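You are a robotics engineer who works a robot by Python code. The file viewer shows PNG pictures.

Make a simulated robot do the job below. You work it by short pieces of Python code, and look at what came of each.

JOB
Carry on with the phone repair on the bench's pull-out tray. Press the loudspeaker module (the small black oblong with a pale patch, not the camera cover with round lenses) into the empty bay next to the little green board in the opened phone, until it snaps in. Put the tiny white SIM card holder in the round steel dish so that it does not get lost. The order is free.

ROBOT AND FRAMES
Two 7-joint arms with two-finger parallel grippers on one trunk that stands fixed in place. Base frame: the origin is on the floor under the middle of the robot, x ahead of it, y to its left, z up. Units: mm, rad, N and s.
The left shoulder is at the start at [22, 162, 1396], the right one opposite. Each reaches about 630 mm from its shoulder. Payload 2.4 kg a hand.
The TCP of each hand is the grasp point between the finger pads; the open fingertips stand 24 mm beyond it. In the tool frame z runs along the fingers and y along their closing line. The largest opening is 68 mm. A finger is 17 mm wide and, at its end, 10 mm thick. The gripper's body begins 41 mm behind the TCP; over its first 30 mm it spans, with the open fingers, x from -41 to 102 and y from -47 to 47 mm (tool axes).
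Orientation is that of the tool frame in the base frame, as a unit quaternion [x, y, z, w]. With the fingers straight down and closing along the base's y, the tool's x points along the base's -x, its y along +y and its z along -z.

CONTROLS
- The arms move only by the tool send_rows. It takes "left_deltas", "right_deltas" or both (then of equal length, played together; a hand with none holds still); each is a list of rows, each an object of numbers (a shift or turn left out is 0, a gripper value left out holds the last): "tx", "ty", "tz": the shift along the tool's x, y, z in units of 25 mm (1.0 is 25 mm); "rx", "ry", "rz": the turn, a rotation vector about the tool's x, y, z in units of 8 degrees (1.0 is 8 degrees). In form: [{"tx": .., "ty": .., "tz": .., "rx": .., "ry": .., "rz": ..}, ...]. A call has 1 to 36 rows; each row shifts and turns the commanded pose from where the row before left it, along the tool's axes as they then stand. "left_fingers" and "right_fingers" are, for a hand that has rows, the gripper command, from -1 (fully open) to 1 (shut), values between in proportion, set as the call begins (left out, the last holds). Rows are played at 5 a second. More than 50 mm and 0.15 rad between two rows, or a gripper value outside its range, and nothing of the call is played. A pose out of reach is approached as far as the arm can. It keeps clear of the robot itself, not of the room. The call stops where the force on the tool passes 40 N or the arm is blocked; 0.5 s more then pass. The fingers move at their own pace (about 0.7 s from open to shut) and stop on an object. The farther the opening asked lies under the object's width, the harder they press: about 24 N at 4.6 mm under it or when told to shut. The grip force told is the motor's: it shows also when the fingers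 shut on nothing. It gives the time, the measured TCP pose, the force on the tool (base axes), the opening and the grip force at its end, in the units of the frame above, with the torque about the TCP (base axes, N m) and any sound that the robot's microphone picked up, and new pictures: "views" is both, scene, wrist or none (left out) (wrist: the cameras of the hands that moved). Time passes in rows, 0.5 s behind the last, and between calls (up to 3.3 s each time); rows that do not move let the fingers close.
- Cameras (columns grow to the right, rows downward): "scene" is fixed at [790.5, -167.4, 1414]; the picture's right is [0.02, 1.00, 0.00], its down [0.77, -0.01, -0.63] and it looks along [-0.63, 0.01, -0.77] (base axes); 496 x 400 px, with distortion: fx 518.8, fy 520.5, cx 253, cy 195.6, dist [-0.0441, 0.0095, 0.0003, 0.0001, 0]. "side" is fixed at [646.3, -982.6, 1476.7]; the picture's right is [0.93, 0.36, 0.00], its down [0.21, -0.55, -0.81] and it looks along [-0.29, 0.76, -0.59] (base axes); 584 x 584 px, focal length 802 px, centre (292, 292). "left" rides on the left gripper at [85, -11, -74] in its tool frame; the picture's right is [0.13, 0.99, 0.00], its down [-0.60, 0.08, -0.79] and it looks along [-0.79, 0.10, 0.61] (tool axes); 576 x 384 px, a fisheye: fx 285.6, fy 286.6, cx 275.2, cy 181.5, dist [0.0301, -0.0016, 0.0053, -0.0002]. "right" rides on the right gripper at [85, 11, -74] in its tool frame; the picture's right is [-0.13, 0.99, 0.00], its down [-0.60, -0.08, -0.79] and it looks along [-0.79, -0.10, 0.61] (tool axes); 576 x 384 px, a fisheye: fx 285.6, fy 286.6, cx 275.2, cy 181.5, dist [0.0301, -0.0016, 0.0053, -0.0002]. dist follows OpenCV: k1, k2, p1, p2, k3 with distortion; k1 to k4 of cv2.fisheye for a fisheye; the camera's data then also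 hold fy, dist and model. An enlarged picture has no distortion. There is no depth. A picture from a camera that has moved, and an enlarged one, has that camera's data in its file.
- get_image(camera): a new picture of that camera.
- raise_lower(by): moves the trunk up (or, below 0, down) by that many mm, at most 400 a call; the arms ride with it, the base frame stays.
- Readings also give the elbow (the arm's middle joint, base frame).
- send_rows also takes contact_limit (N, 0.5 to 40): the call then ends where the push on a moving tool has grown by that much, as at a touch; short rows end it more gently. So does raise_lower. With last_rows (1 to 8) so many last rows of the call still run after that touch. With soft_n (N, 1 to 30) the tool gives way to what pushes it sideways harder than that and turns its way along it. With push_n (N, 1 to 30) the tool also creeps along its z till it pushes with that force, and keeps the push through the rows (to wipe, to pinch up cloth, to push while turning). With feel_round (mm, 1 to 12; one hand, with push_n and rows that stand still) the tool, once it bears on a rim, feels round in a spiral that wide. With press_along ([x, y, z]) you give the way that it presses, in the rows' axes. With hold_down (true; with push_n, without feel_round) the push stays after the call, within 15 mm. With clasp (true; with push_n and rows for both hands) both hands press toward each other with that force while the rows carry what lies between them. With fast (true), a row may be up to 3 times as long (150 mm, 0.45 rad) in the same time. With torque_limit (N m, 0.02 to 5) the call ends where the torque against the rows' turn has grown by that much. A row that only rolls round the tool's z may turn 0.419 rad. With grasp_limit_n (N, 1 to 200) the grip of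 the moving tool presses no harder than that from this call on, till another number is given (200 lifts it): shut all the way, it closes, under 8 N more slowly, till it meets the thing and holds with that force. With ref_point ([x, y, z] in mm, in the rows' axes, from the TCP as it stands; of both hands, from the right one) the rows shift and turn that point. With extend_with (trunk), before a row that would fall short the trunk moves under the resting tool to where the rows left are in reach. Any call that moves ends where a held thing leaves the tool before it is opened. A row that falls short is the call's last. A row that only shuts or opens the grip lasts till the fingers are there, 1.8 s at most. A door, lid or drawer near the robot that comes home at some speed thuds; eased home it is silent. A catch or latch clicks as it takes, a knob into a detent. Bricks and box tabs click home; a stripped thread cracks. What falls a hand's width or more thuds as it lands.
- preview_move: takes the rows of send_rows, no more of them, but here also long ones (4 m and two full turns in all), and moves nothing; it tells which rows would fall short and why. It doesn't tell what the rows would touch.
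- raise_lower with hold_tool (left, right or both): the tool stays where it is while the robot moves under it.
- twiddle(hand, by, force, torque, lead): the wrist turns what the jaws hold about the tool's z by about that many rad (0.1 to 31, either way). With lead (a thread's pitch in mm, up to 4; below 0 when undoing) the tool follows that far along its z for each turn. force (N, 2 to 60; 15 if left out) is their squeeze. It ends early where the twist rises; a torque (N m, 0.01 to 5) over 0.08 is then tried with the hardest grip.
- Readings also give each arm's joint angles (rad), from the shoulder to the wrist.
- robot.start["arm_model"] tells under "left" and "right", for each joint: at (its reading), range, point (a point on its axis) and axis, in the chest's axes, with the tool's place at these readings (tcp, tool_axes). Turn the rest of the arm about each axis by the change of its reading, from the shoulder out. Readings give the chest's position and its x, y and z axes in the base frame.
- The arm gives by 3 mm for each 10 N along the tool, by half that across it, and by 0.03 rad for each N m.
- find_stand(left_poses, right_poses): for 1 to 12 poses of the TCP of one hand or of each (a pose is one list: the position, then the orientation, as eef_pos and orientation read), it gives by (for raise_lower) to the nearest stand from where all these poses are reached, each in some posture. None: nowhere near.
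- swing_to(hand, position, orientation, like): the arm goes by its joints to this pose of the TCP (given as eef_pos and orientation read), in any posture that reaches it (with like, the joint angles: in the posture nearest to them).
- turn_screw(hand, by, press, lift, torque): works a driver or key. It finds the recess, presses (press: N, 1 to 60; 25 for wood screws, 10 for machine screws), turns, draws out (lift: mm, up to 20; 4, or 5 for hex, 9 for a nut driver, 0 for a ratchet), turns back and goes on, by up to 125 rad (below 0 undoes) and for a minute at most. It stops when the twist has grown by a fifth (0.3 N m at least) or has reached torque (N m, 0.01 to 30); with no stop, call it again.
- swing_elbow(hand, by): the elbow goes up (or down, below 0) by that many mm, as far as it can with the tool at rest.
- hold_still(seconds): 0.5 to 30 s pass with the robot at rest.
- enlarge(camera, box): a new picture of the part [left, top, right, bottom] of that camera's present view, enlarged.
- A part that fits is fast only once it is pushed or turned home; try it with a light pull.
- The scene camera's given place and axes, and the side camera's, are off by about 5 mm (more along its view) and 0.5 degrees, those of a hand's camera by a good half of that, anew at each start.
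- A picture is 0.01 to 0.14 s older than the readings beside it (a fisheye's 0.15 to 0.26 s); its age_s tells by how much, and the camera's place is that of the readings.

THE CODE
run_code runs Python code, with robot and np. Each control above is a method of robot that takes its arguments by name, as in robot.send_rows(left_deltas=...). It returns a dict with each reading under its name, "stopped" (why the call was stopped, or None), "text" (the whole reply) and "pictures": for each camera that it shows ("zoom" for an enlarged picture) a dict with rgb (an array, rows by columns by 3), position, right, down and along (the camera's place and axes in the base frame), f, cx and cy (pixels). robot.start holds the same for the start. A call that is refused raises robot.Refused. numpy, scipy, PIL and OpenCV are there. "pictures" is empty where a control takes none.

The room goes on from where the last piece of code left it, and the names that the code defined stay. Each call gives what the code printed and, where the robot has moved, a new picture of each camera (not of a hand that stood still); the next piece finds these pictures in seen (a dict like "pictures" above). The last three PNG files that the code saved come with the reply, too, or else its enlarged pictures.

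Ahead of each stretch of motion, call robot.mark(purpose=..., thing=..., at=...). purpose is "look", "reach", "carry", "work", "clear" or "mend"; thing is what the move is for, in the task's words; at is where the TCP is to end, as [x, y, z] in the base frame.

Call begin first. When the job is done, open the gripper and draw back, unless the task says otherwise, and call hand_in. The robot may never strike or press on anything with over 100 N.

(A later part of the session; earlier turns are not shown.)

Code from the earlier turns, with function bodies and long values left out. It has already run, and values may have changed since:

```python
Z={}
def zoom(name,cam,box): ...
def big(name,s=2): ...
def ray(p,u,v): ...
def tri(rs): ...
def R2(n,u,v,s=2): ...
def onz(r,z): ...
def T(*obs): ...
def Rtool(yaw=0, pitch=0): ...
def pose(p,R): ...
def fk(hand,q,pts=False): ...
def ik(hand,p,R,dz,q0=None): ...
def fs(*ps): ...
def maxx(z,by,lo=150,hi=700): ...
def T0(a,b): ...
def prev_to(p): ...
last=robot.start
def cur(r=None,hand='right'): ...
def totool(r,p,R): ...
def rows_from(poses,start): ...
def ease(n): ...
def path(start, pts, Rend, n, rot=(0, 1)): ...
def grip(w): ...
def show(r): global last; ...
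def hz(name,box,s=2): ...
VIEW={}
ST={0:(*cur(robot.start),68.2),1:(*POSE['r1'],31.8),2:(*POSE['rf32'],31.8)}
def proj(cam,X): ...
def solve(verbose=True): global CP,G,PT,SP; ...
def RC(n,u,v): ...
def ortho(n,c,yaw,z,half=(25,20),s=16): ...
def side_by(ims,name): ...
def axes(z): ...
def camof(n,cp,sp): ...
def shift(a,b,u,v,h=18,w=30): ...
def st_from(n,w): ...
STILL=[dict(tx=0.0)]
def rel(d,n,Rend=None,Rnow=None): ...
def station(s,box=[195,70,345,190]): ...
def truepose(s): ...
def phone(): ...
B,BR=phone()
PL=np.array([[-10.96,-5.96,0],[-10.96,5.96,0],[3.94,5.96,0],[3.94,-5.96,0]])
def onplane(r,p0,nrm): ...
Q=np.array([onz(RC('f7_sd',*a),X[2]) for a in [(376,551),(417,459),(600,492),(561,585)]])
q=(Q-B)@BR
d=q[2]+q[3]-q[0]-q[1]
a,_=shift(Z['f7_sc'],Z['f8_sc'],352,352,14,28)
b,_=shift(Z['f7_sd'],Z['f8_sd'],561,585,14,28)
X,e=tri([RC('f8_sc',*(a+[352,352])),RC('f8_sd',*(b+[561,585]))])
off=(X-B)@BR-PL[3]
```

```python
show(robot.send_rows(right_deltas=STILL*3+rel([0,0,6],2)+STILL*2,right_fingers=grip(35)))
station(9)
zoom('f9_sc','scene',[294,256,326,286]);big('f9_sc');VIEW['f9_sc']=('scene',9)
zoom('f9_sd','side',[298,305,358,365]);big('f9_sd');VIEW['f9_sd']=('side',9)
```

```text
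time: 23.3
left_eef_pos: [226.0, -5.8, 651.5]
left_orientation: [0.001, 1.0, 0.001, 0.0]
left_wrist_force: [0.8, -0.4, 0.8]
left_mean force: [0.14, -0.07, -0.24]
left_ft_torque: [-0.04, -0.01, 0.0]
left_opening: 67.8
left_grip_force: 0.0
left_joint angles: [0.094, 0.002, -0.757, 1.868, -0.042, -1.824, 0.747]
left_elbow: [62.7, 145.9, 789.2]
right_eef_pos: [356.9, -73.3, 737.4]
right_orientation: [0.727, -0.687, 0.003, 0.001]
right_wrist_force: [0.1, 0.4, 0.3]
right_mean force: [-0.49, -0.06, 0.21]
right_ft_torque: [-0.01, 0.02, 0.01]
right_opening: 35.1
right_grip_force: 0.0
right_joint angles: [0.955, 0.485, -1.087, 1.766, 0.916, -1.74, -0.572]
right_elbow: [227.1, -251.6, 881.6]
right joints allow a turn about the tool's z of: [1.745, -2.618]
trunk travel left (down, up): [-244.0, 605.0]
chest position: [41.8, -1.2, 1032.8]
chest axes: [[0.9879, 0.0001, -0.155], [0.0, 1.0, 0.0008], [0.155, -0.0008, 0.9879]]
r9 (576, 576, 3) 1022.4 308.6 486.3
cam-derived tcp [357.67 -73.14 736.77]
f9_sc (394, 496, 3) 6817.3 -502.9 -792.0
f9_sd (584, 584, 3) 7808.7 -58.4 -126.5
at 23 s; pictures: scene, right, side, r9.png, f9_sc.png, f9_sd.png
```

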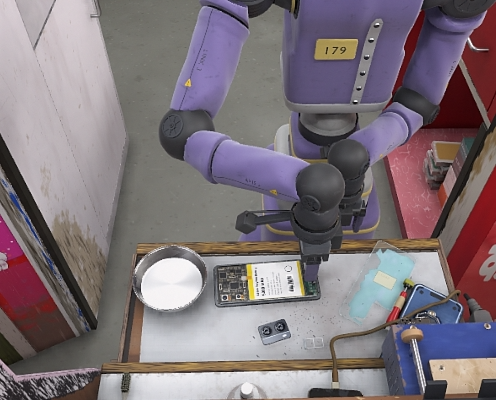

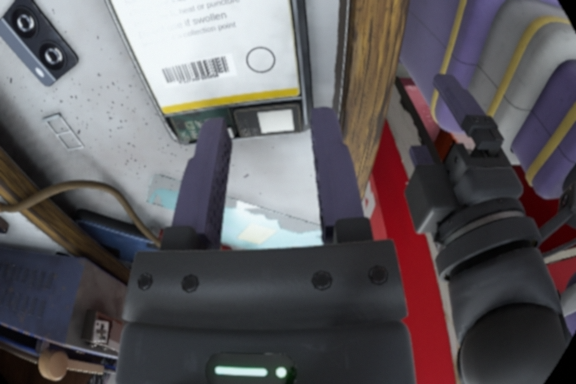

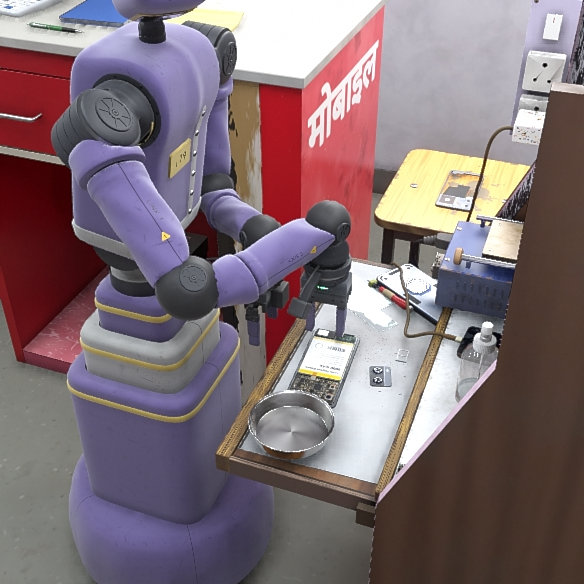

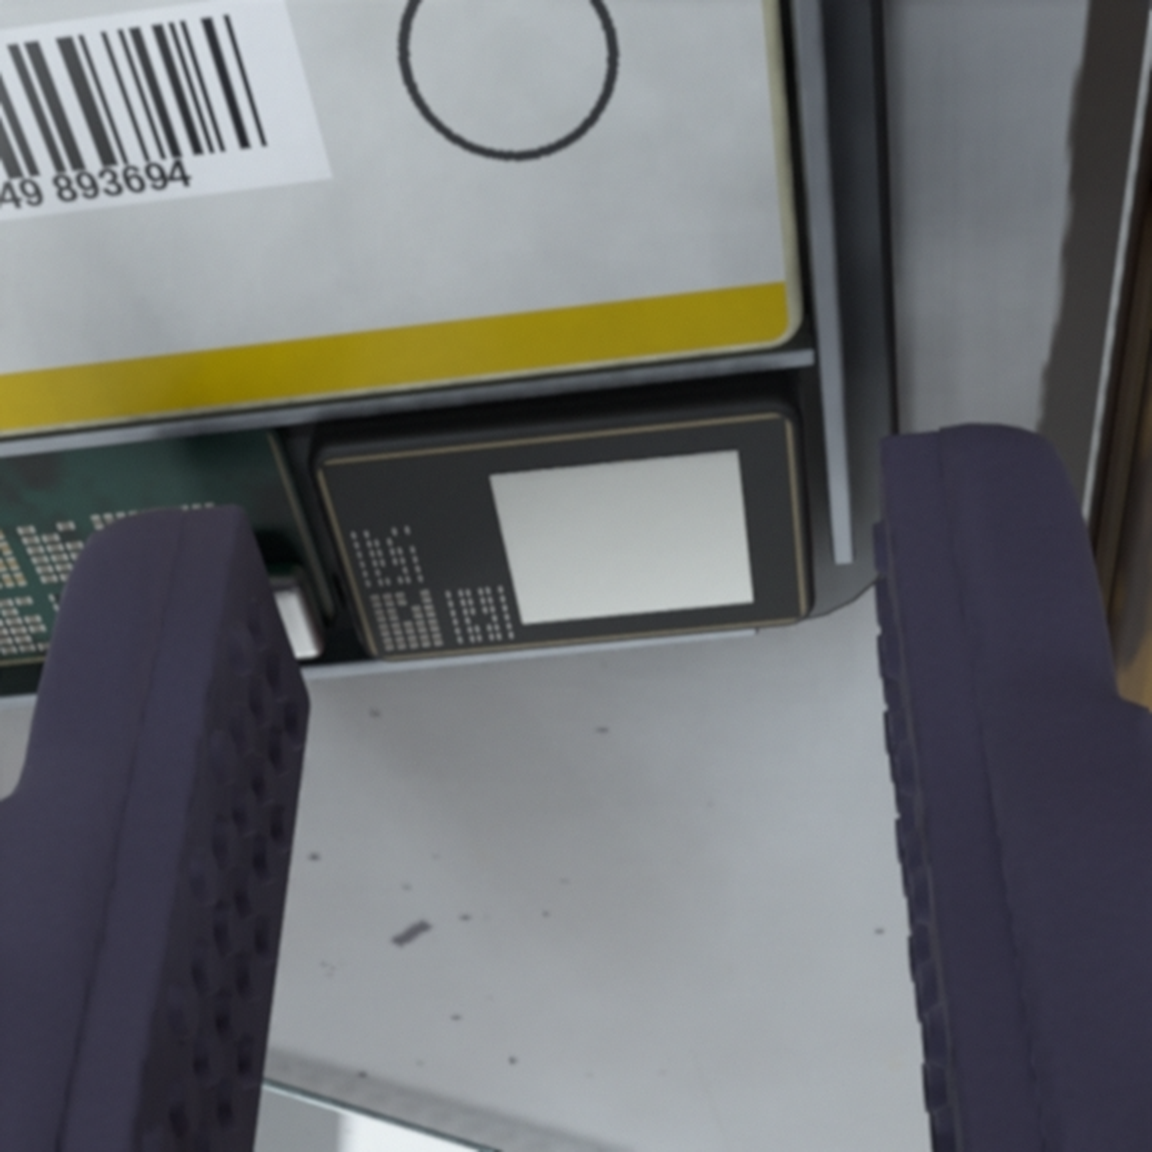

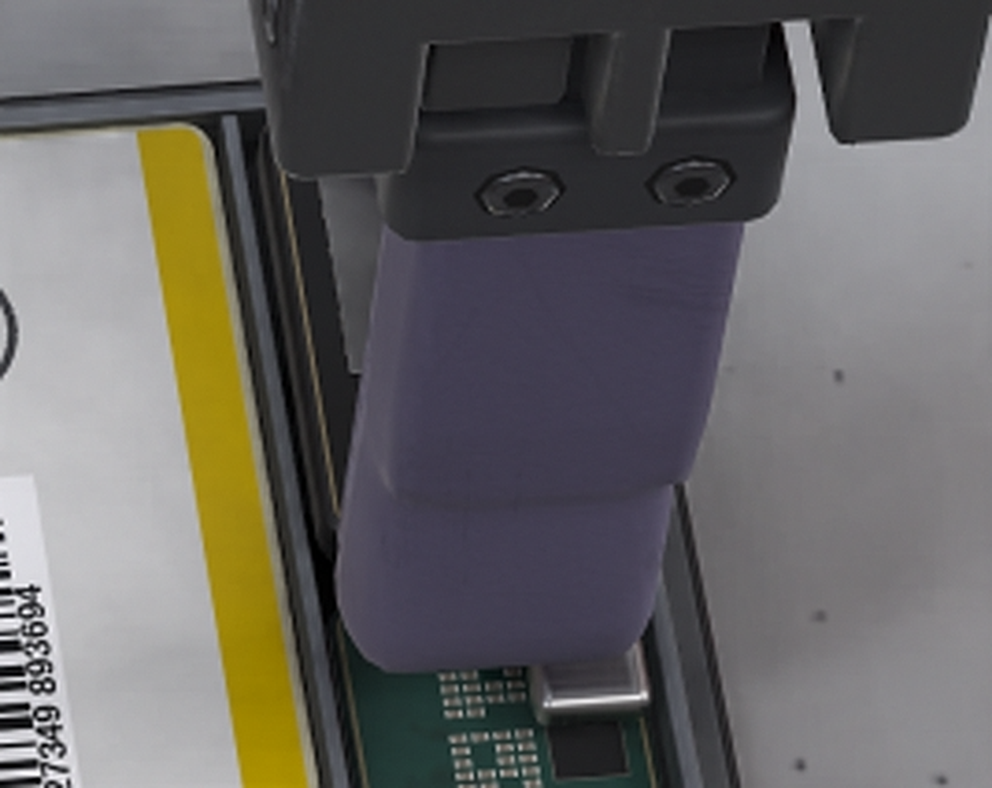

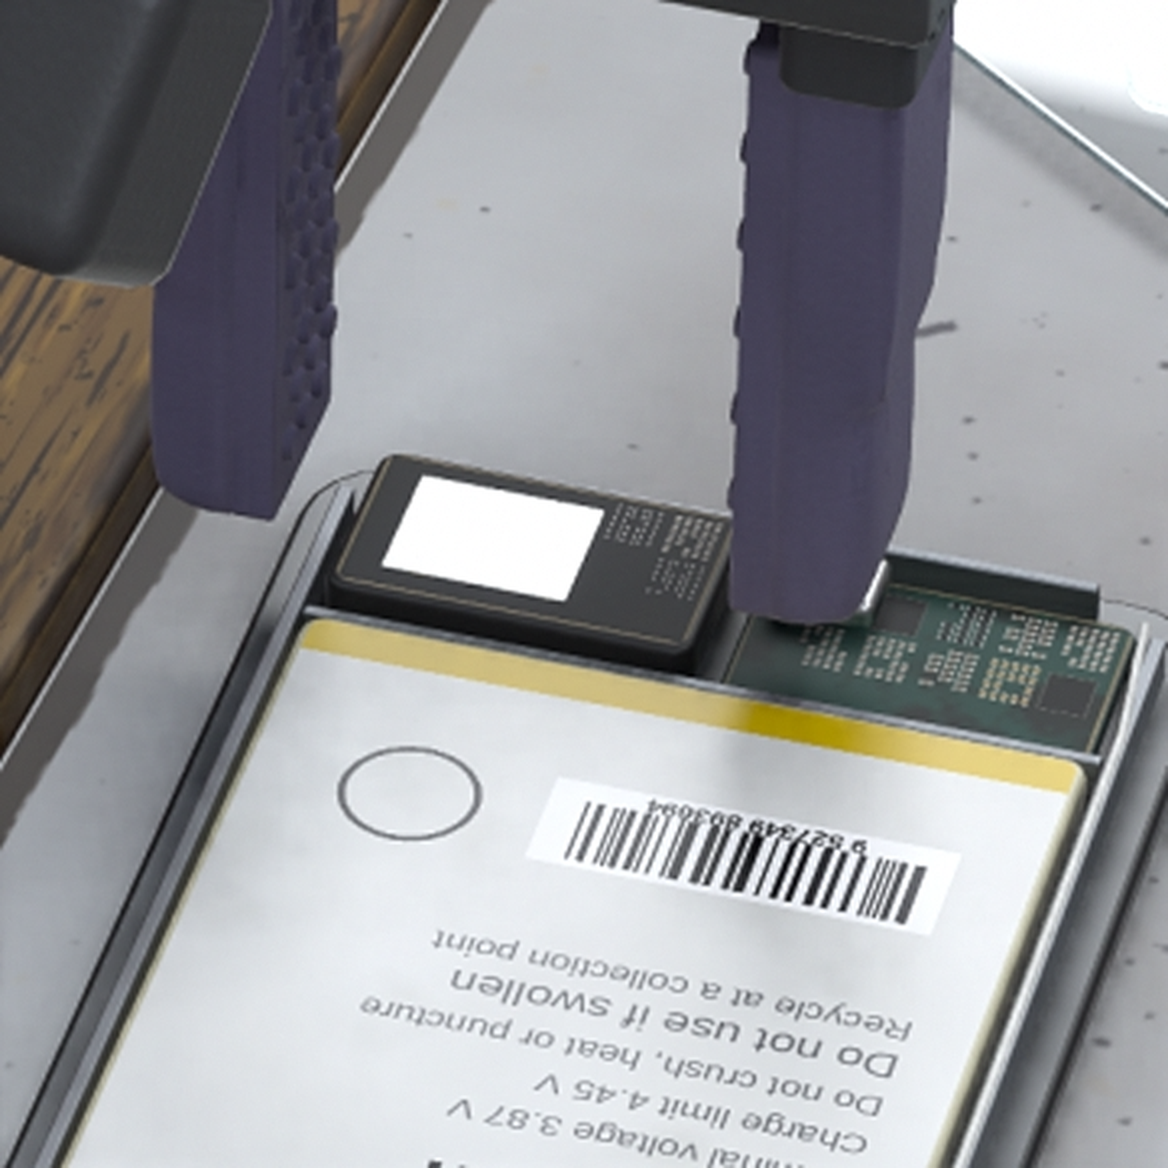

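```python
def spk_state(sc,sd,a,corners):
    X,e=tri([RC(sc,*a),RC(sd,*corners[3])])
    Q=np.array([onz(RC(sd,*c),X[2]) for c in corners]);q=(Q-B)@BR;d=q[2]+q[3]-q[0]-q[1]
    print('speaker',(q-PL).mean(0),'yaw',np.degrees(np.arctan2(d[1],d[0])),np.round(e,2),'corners',(q-PL)[:,:2].ravel());return Q
spk_state('f9_sc','f9_sd',(350,374),[(381,566),(422,475),(604,509),(567,601)])
d,_=shift(Z['f6_sd'],Z['f9_sd'],403,793,40,52);print('phone moved',(onz(RC('f9_sd',*(d+[403,793])),707.8)-onz(RC('f6_sd',403,793),707.8))@BR)
print('floor vs wall top',PT['ew_bot0'][2]-B[2])
```

```text
speaker [0.37 0.23 2.08] yaw -0.1471485904163019 [0.04 0.04] corners [0.3  0.23 0.41 0.26 0.33 0.22 0.44 0.19]
phone moved [0.46 0.2  0.  ]
floor vs wall top -3.6467012122081996
at 23 s; pictures: none, as the robot has not moved
```

```python
robot.mark(purpose='work',thing='loudspeaker module',at=[357.2,-72.3,731.0])
show(robot.send_rows(right_deltas=rel([0.0,1.2,-1.5],4)+STILL,right_fingers=1,grasp_limit_n=12))
station(10)
zoom('f10_sc','scene',[294,256,326,286]);big('f10_sc');VIEW['f10_sc']=('scene',10)
zoom('f10_sd','side',[298,305,358,365]);big('f10_sd');VIEW['f10_sd']=('side',10)
```

```text
time: 25.9
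left_eef_pos: [226.0, -5.8, 651.5]
left_orientation: [0.001, 1.0, 0.001, 0.0]
left_wrist_force: [-0.7, 0.8, -0.5]
left_ft_torque: [-0.03, 0.03, -0.02]
left_opening: 67.8
left_grip_force: 0.1
left_joint angles: [0.094, 0.002, -0.757, 1.868, -0.042, -1.824, 0.747]
left_elbow: [62.7, 145.9, 789.2]
right_eef_pos: [356.9, -71.6, 734.1]
right_orientation: [0.728, -0.685, 0.004, 0.001]
right_wrist_force: [-0.5, -0.1, 1.2]
right_ft_torque: [0.02, 0.0, 0.01]
right_opening: 0.0
right_grip_force: 8.0
right_joint angles: [0.955, 0.482, -1.091, 1.761, 0.911, -1.737, -0.574]
right_elbow: [227.5, -251.5, 881.7]
right joints allow a turn about the tool's z of: [1.571, -2.618]
trunk travel left (down, up): [-244.0, 605.0]
chest position: [41.8, -1.2, 1032.8]
chest axes: [[0.9879, 0.0001, -0.155], [0.0, 1.0, 0.0008], [0.155, -0.0008, 0.9879]]
r10 (576, 576, 3) 1022.4 308.6 486.3
cam-derived tcp [356.39 -72.22 735.92]
f10_sc (394, 496, 3) 6817.3 -502.9 -792.0
f10_sd (584, 584, 3) 7808.7 -58.4 -126.5
at 26 s; pictures: scene, right, side, r10.png, f10_sc.png, f10_sd.png
```

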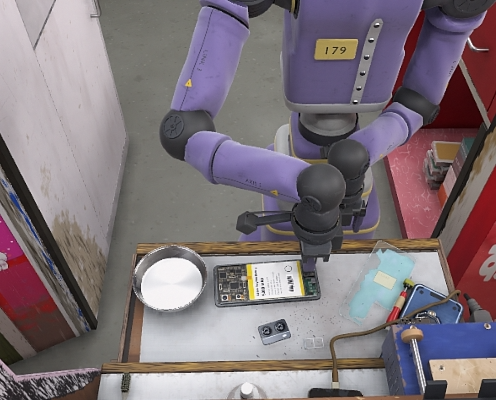

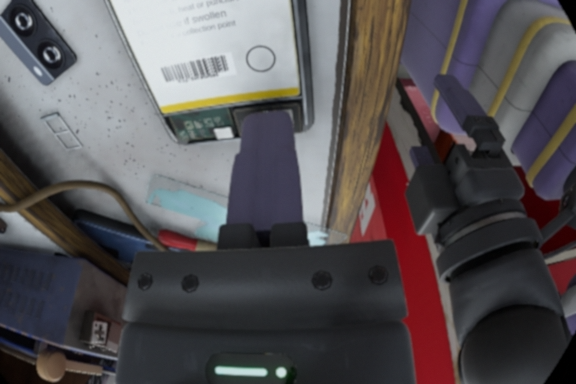

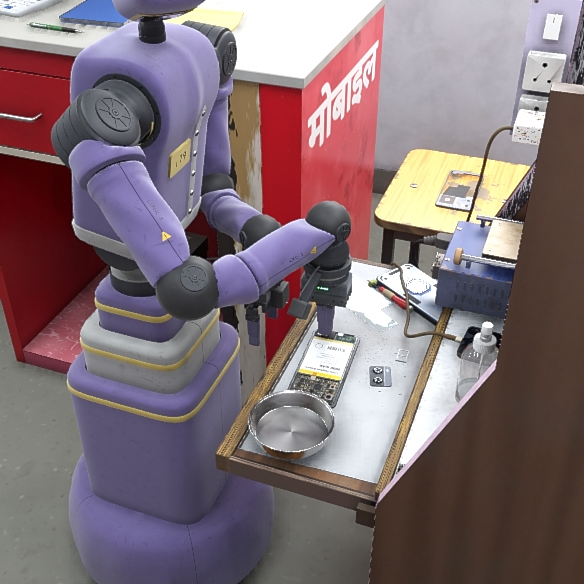

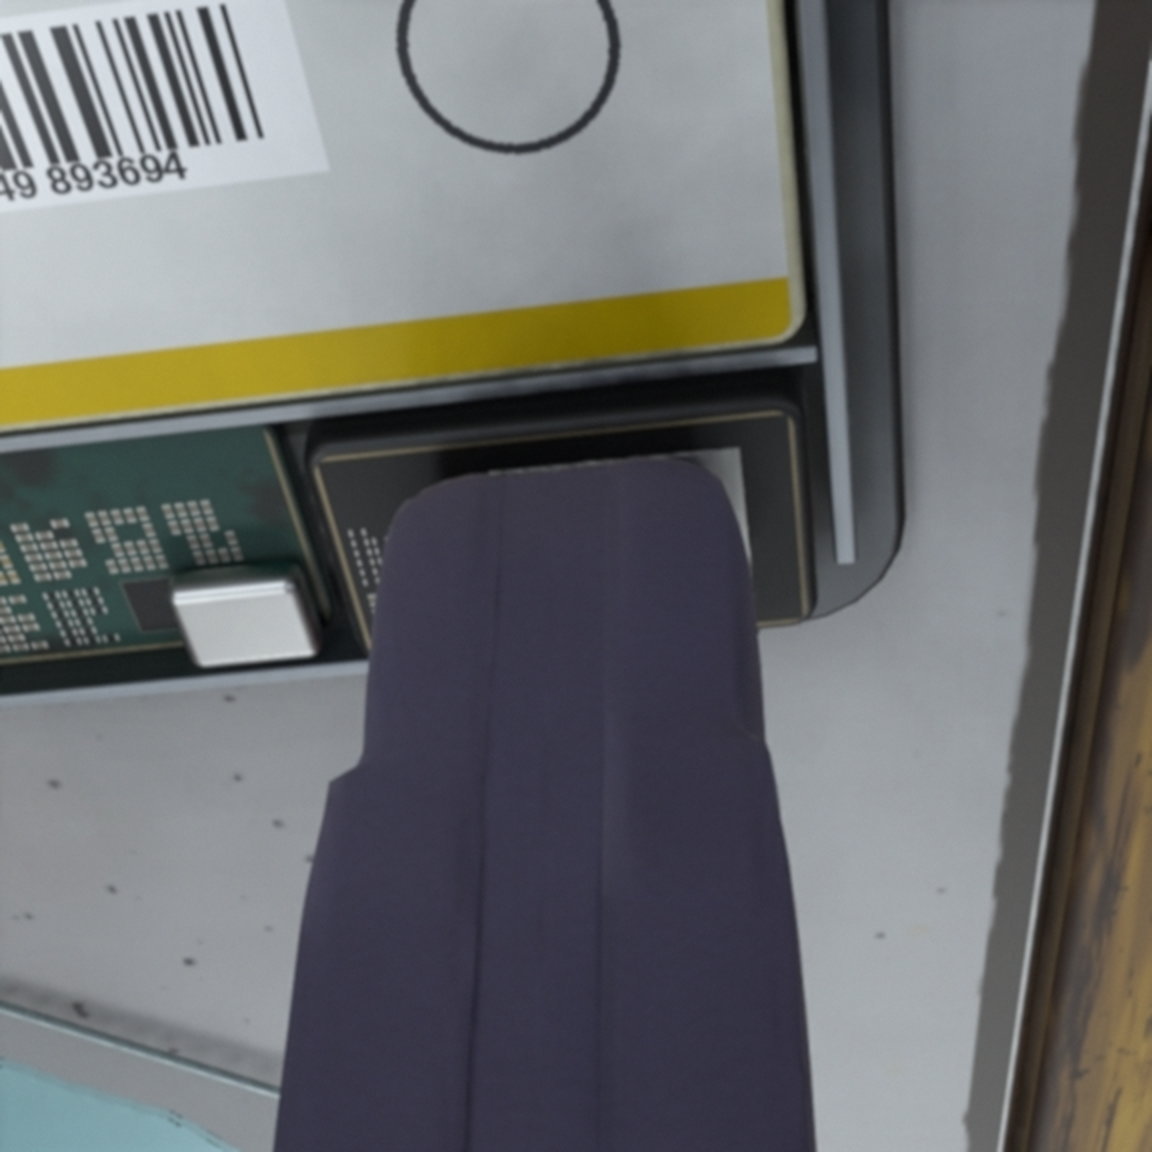

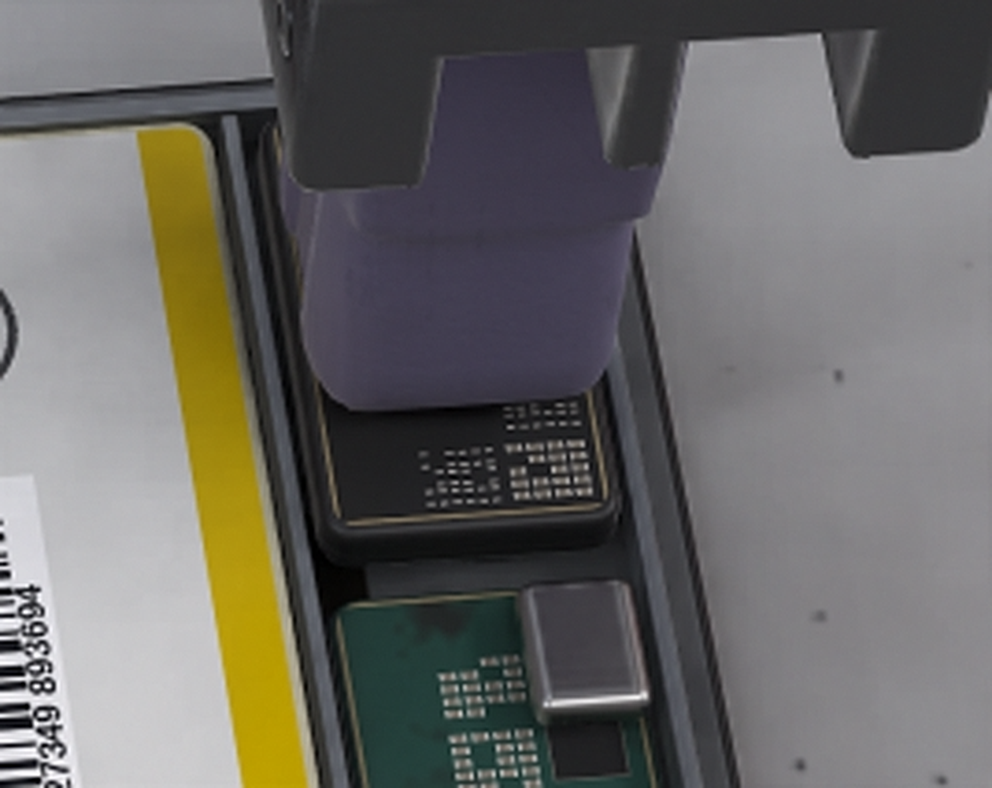

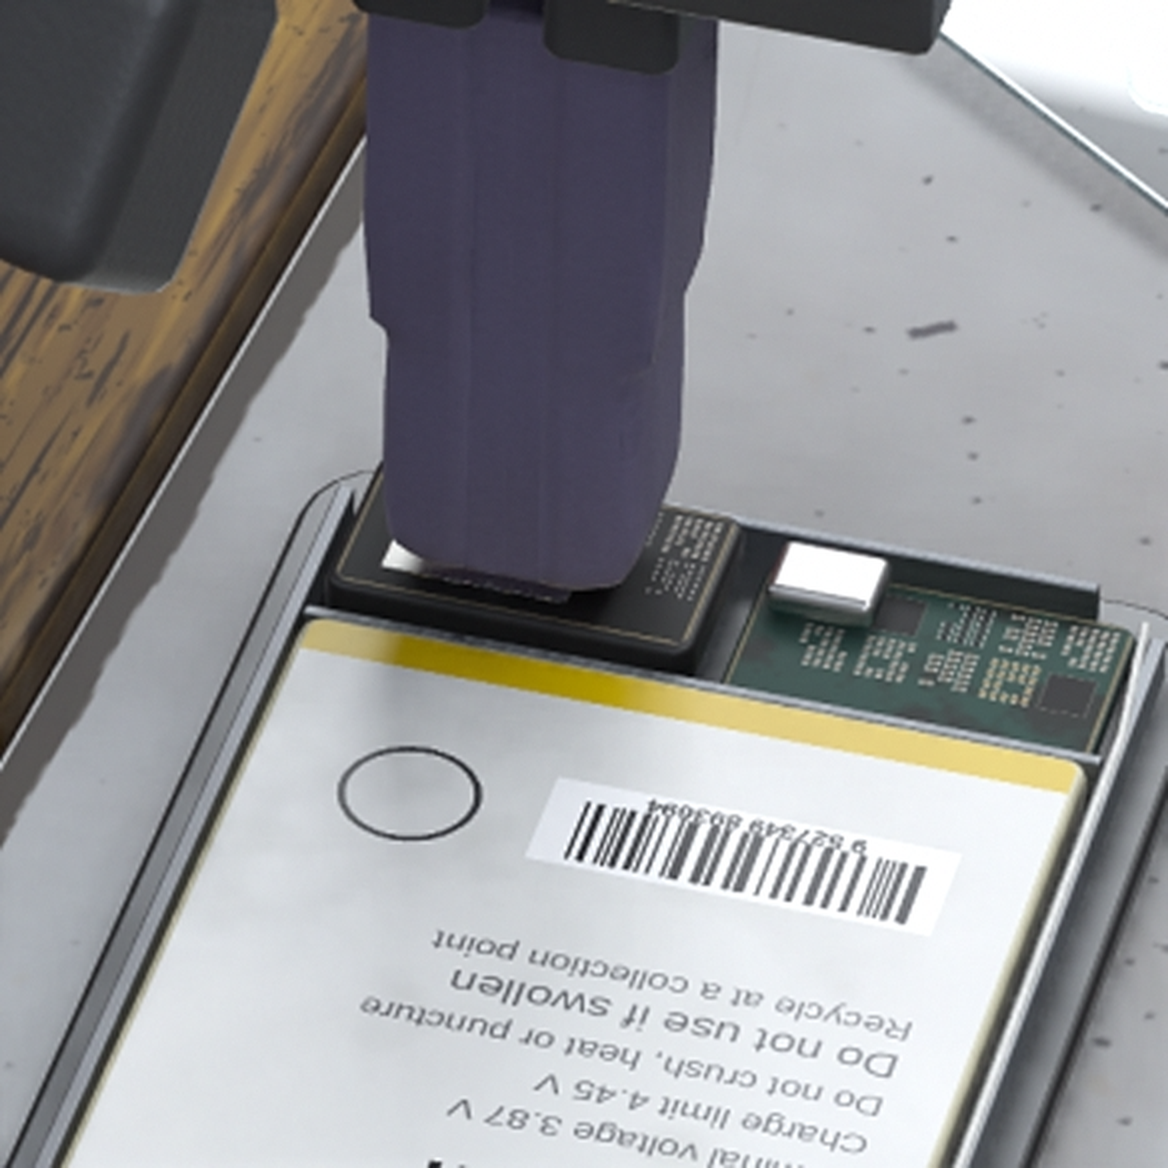

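```python
rows=rel([0.2,0.3,-2],1)+[dict(tz=1.3/25)]*10
show(robot.send_rows(right_deltas=rows,contact_limit=15))
station(11)
zoom('f11_sc','scene',[294,256,326,286]);big('f11_sc');VIEW['f11_sc']=('scene',11)
zoom('f11_sd','side',[298,305,358,365]);big('f11_sd');VIEW['f11_sd']=('side',11)
def moved(sc,sd,a,b,sc0='f10_sc',sd0='f10_sd'):
    da,qa=shift(Z[sc0],Z[sc],*a,20,34);db,qb=shift(Z[sd0],Z[sd],*b,20,34)
    return (tri([RC(sc,*(da+a)),RC(sd,*(db+b))])[0]-tri([RC(sc0,*a),RC(sd0,*b)])[0])@BR,round(qa,2),round(qb,2)
print('speaker moved',moved('f11_sc','f11_sd',(520,480),(690,570)),'phone moved',moved('f11_sc','f11_sd',(585,715),(840,600)))
```

```text
time: 28.2
left_eef_pos: [226.1, -5.7, 651.6]
left_orientation: [0.001, 1.0, 0.001, 0.0]
left_wrist_force: [-1.1, -0.4, -0.4]
left_ft_torque: [0.04, 0.02, 0.0]
left_opening: 67.8
left_grip_force: 0.2
left_joint angles: [0.094, 0.002, -0.757, 1.868, -0.042, -1.824, 0.745]
left_elbow: [62.7, 145.9, 789.2]
right_eef_pos: [358.2, -72.0, 731.4]
right_orientation: [0.728, -0.686, 0.004, 0.0]
right_wrist_force: [1.0, 0.0, 1.4]
right_ft_torque: [0.01, -0.01, 0.03]
right_opening: 0.0
right_grip_force: 8.3
right_joint angles: [0.949, 0.478, -1.094, 1.747, 0.904, -1.723, -0.581]
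right_elbow: [228.5, -251.3, 878.2]
right joints allow a turn about the tool's z of: [1.571, -2.618]
trunk travel left (down, up): [-244.0, 605.0]
chest position: [41.8, -1.0, 1032.7]
chest axes: [[0.9879, 0.0003, -0.155], [-0.0002, 1.0, 0.0006], [0.155, -0.0006, 0.9879]]
heard: snap
stopped in row 9 (right hand): the force on the tool changed by as much as was asked; the commanded pose now lies on the row's line, as far along as the tool got
r11 (576, 576, 3) 1022.4 308.6 486.3
cam-derived tcp [357.83 -72.08 731.77]
f11_sc (394, 496, 3) 6817.3 -502.9 -792.0
f11_sd (584, 584, 3) 7808.7 -58.4 -126.5
speaker moved (array([-0.01,  0.07, -1.18]), 0.78, 0.87) phone moved (array([-0.22,  0.18,  0.08]), 0.99, 1.0)
at 28 s; pictures: scene, right, side, r11.png, f11_sc.png, f11_sd.png
```

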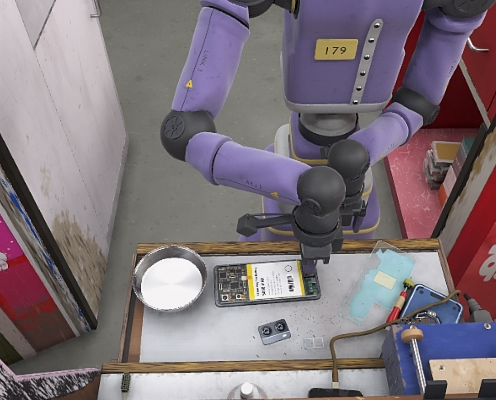

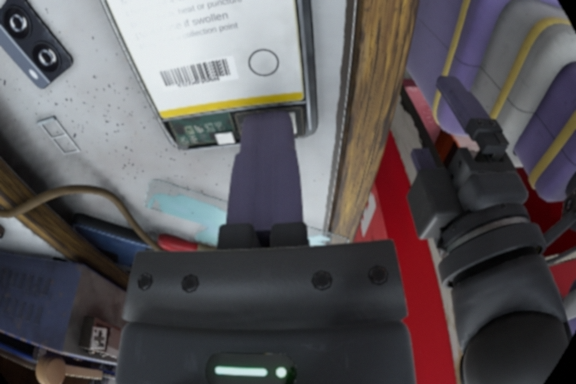

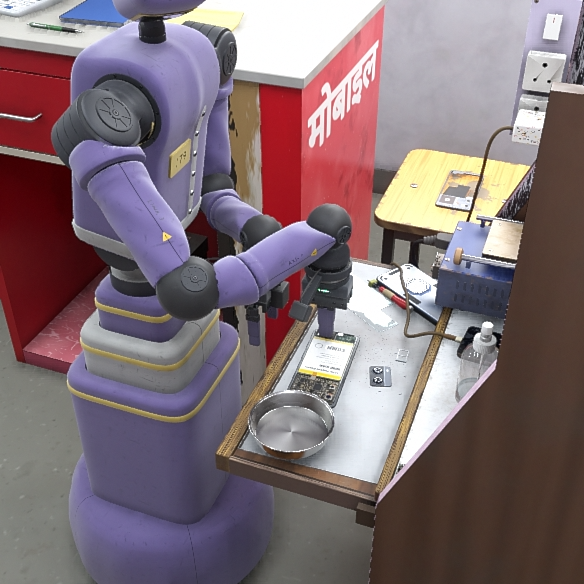

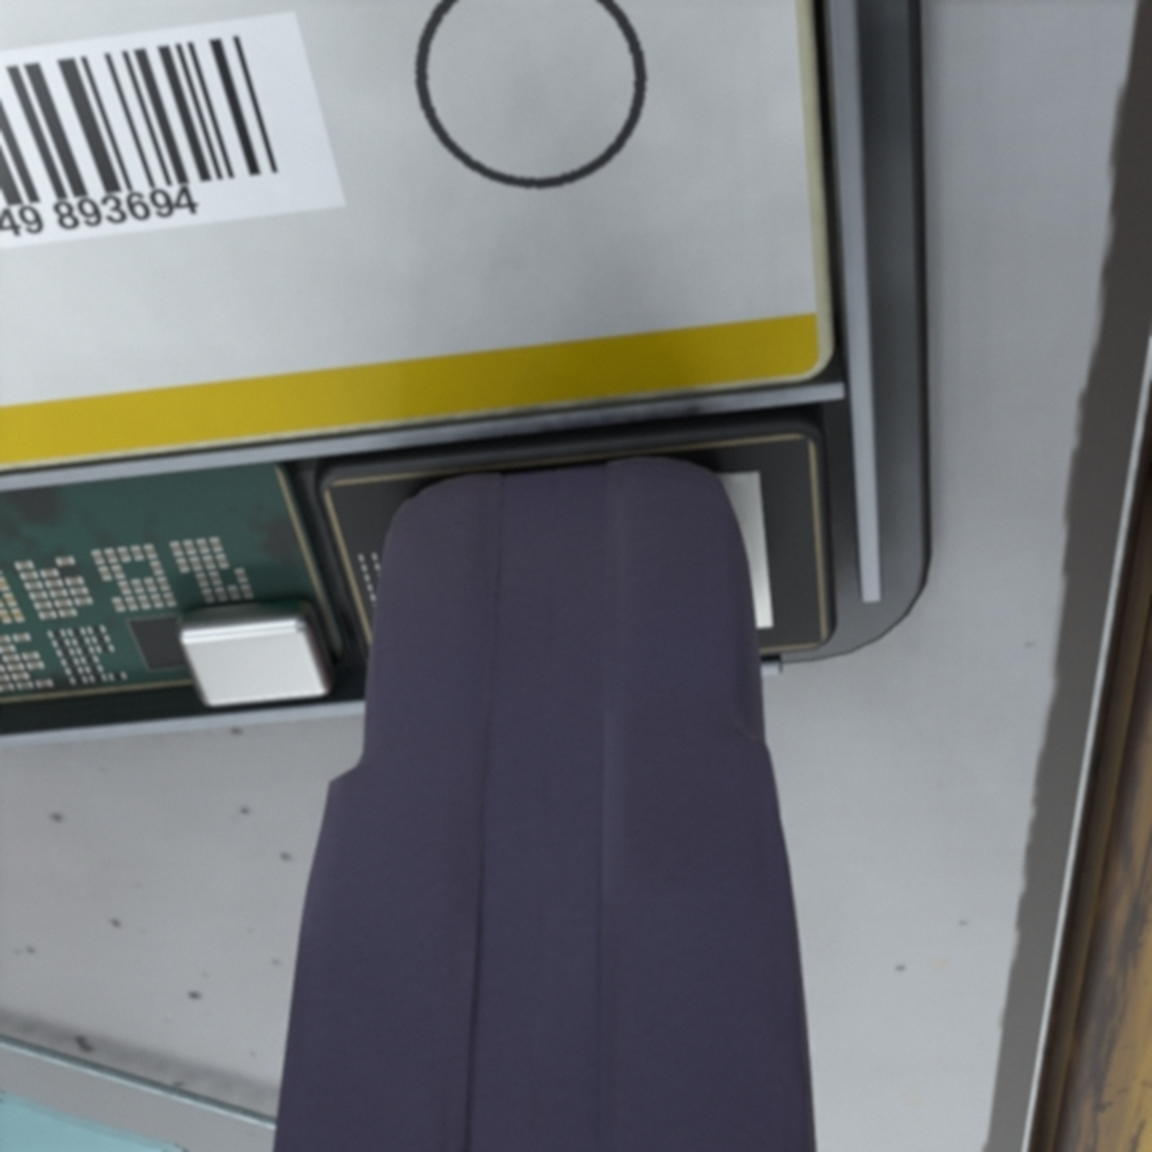

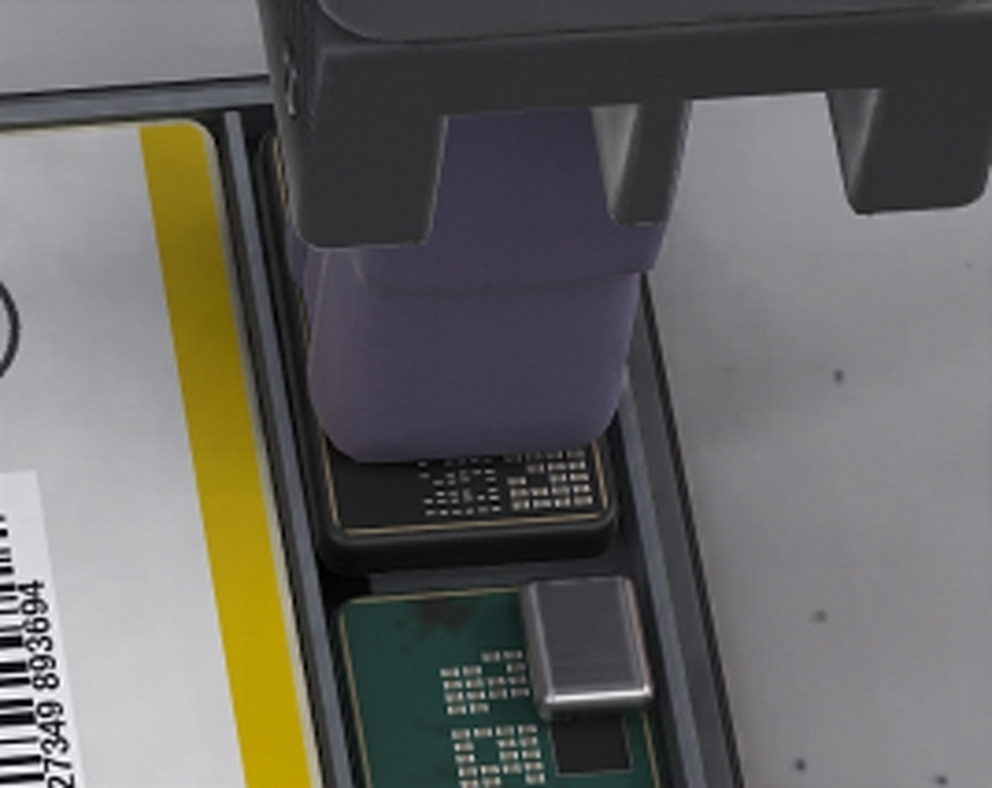

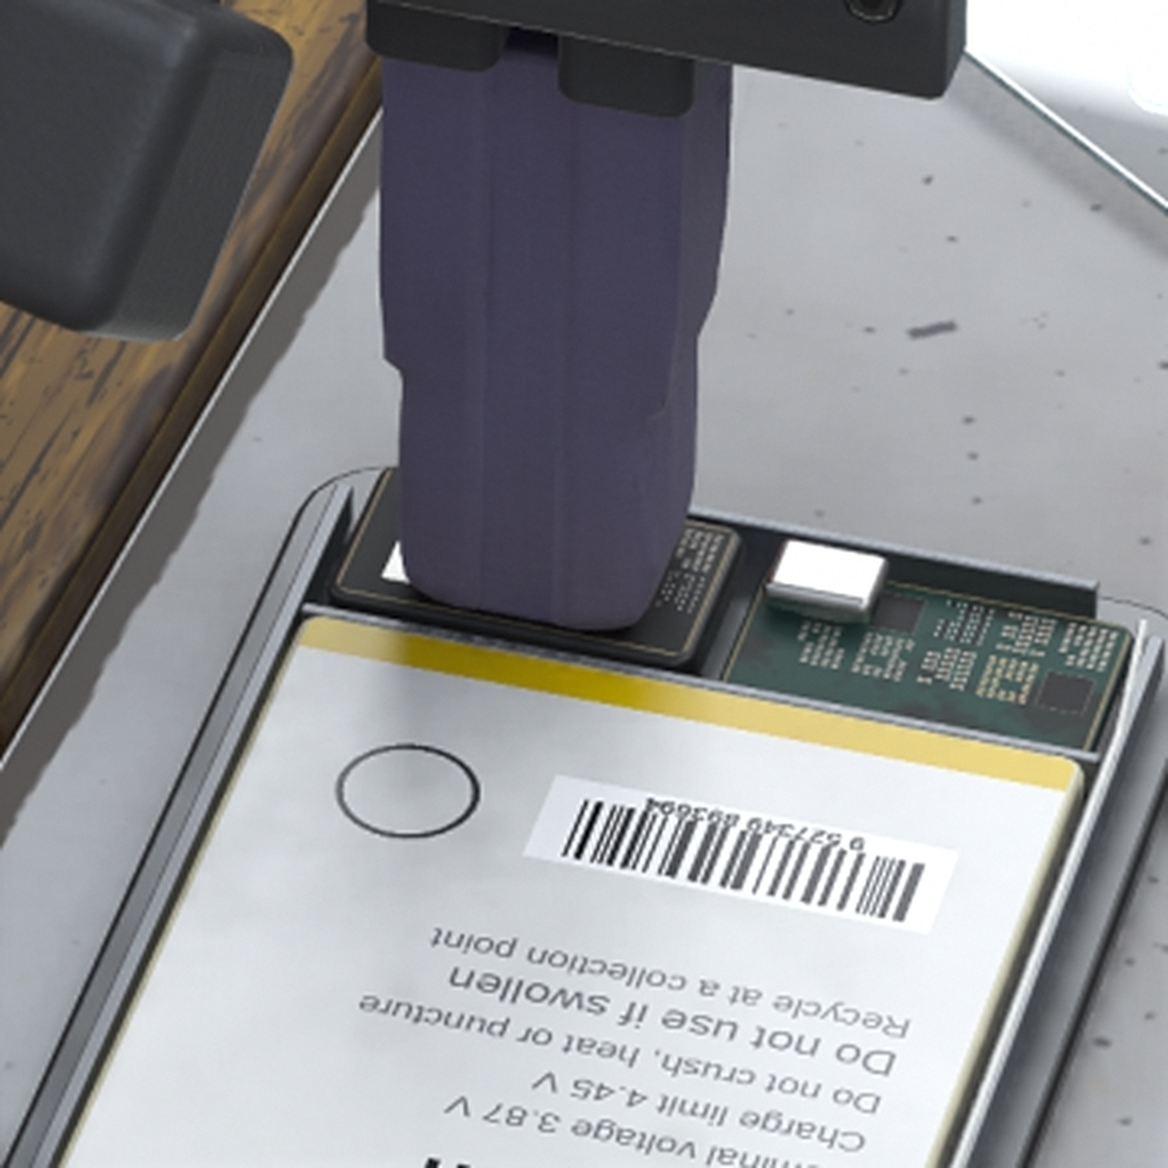

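```python
zoom('sc_sim2','scene',[294,326,334,358]);VIEW['sc_sim2']=('scene',11)
print('sim shift',shift(Z['sc_sim'],Z['sc_sim2'],700,300,20,34),shift(Z['sc_sim'],Z['sc_sim2'],290,540,20,34))
d=PT['sim_b']-PT['sim_a'];SY=np.degrees(np.arctan2(d[1],d[0]));ex=np.r_[d[:2],0]/np.linalg.norm(d[:2]);ey=np.array([-ex[1],ex[0],0])
SC=(PT['sim_a']+PT['sim_b'])/2-14*ey;print(SY,SC)
side_by([ortho(n,SC,SY,701.4,half=(15,18),s=12) for n in('sc_sim2','sd_sim','r2_sim')],'o1.png')
print('cap top',tri([RC('sc_sim',255,305),RC('r2_sim',319,545),RC('sd_sim',407,715)]))
SG=SC-7.5*ey;print('grasp',SG)
s0=(np.array([358.0,-72.1,731.7]),ST[11][1])
pp=path(s0,[[358,-72.1,762],[SG[0]-10,SG[1],762],[SG[0],SG[1],724.4]],Rtool(90+SY),10)
print(np.array([p for p,_ in pp]))
print(robot.preview_move(right_deltas=rows_from(pp,s0))['text'])
```

```text
sc_sim2 (394, 496, 3) 6318.9 -497.9 -1587.5
sim shift (array([0., 0.]), 0.9969416260719299) (array([0., 0.]), 0.9976682066917419)
4.011336326175255 [478.55 -73.79 701.4 ]
cap top (array([471.69, -86.91, 702.3 ]), [np.float64(0.06805640050988762), np.float64(0.13070844777004506), np.float64(0.13796564427634536)])
grasp [479.08 -81.27 701.4 ]
[[360.07 -72.27 738.45]
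 [368.7  -72.98 745.71]
 [382.8  -74.12 750.72]
 [400.22 -75.53 753.25]
 [419.21 -77.03 753.31]
 [438.05 -78.5  750.9 ]
 [454.98 -79.77 746.05]
 [468.2  -80.69 739.01]
 [476.14 -81.17 730.9 ]
 [479.08 -81.27 724.4 ]]
every row is in reach
at 28 s; pictures: scene, side, sc_sim2.png, o1.png
```

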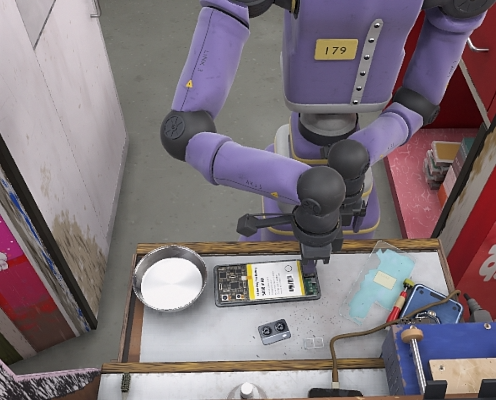

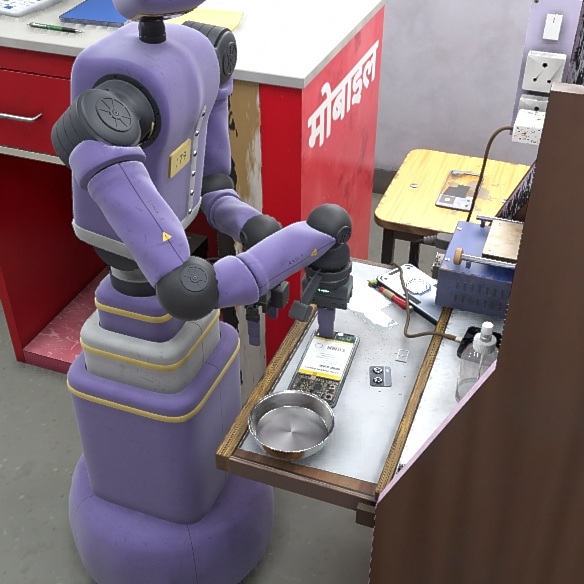

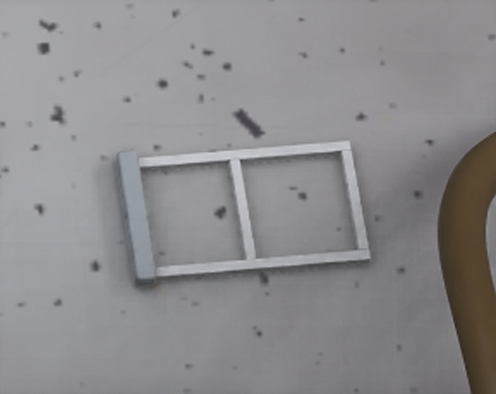

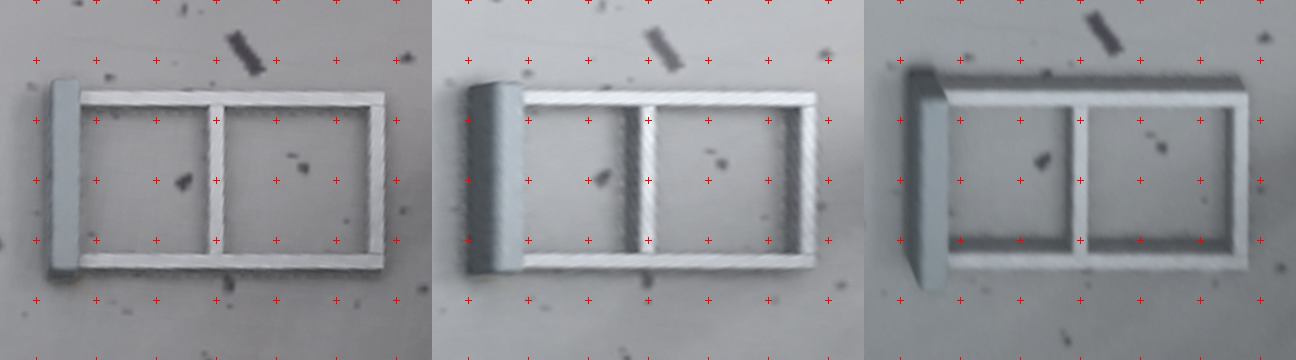

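```python
robot.mark(purpose='reach',thing='SIM card holder',at=[479.1,-81.3,724.6])
pp=path(s0,[[358,-72.1,762],[SG[0]-10,SG[1],762],[SG[0],SG[1],732]],Rtool(90+SY),10)
rows=rows_from(pp,s0)
r=robot.send_rows(right_deltas=rows[:1]);print(r['time'],r['right_eef_pos'],r['stopped'])
show(robot.send_rows(right_deltas=rows[1:]+STILL*2,right_fingers=grip(24)))
station(12)
zoom('f12_sd','side',[372,320,432,380]);big('f12_sd');VIEW['f12_sd']=('side',12)
zoom('f12_bay','scene',[294,256,326,286]);big('f12_bay');VIEW['f12_bay']=('scene',12)
```

```text
28.9 [359.1, -72.2, 735.7] None
time: 31.3
left_eef_pos: [226.0, -5.6, 651.5]
left_orientation: [0.001, 1.0, 0.001, 0.0]
left_wrist_force: [-0.1, 0.4, 0.4]
left_mean force: [-0.01, -0.31, -0.3]
left_ft_torque: [0.01, 0.01, 0.04]
left_opening: 67.8
left_grip_force: 0.1
left_joint angles: [0.093, 0.002, -0.759, 1.869, -0.044, -1.824, 0.747]
left_elbow: [62.7, 145.9, 789.2]
right_eef_pos: [479.7, -80.1, 731.9]
right_orientation: [0.731, -0.682, 0.002, 0.002]
right_wrist_force: [-0.5, 0.1, 0.7]
right_mean force: [0.19, 0.16, -0.04]
right_ft_torque: [0.02, -0.04, 0.04]
right_opening: 24.0
right_grip_force: 0.1
right_joint angles: [1.241, 0.143, -1.068, 0.785, 0.937, -1.506, -1.1]
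right_elbow: [273.7, -176.2, 925.6]
right joints allow a turn about the tool's z of: [4.363, -1.92]
trunk travel left (down, up): [-244.0, 605.0]
chest position: [42.9, -0.5, 1032.0]
chest axes: [[0.9878, 0.0001, -0.1556], [0.0, 1.0, 0.0005], [0.1556, -0.0005, 0.9878]]
r12 (576, 576, 3) 1022.4 308.6 486.3
cam-derived tcp [479.32 -79.85 731.02]
f12_sd (584, 584, 3) 7808.7 -778.7 -272.5
f12_bay (394, 496, 3) 6817.3 -502.9 -792.0
at 31 s; pictures: scene, right, side, r12.png, f12_sd.png, f12_bay.png
```

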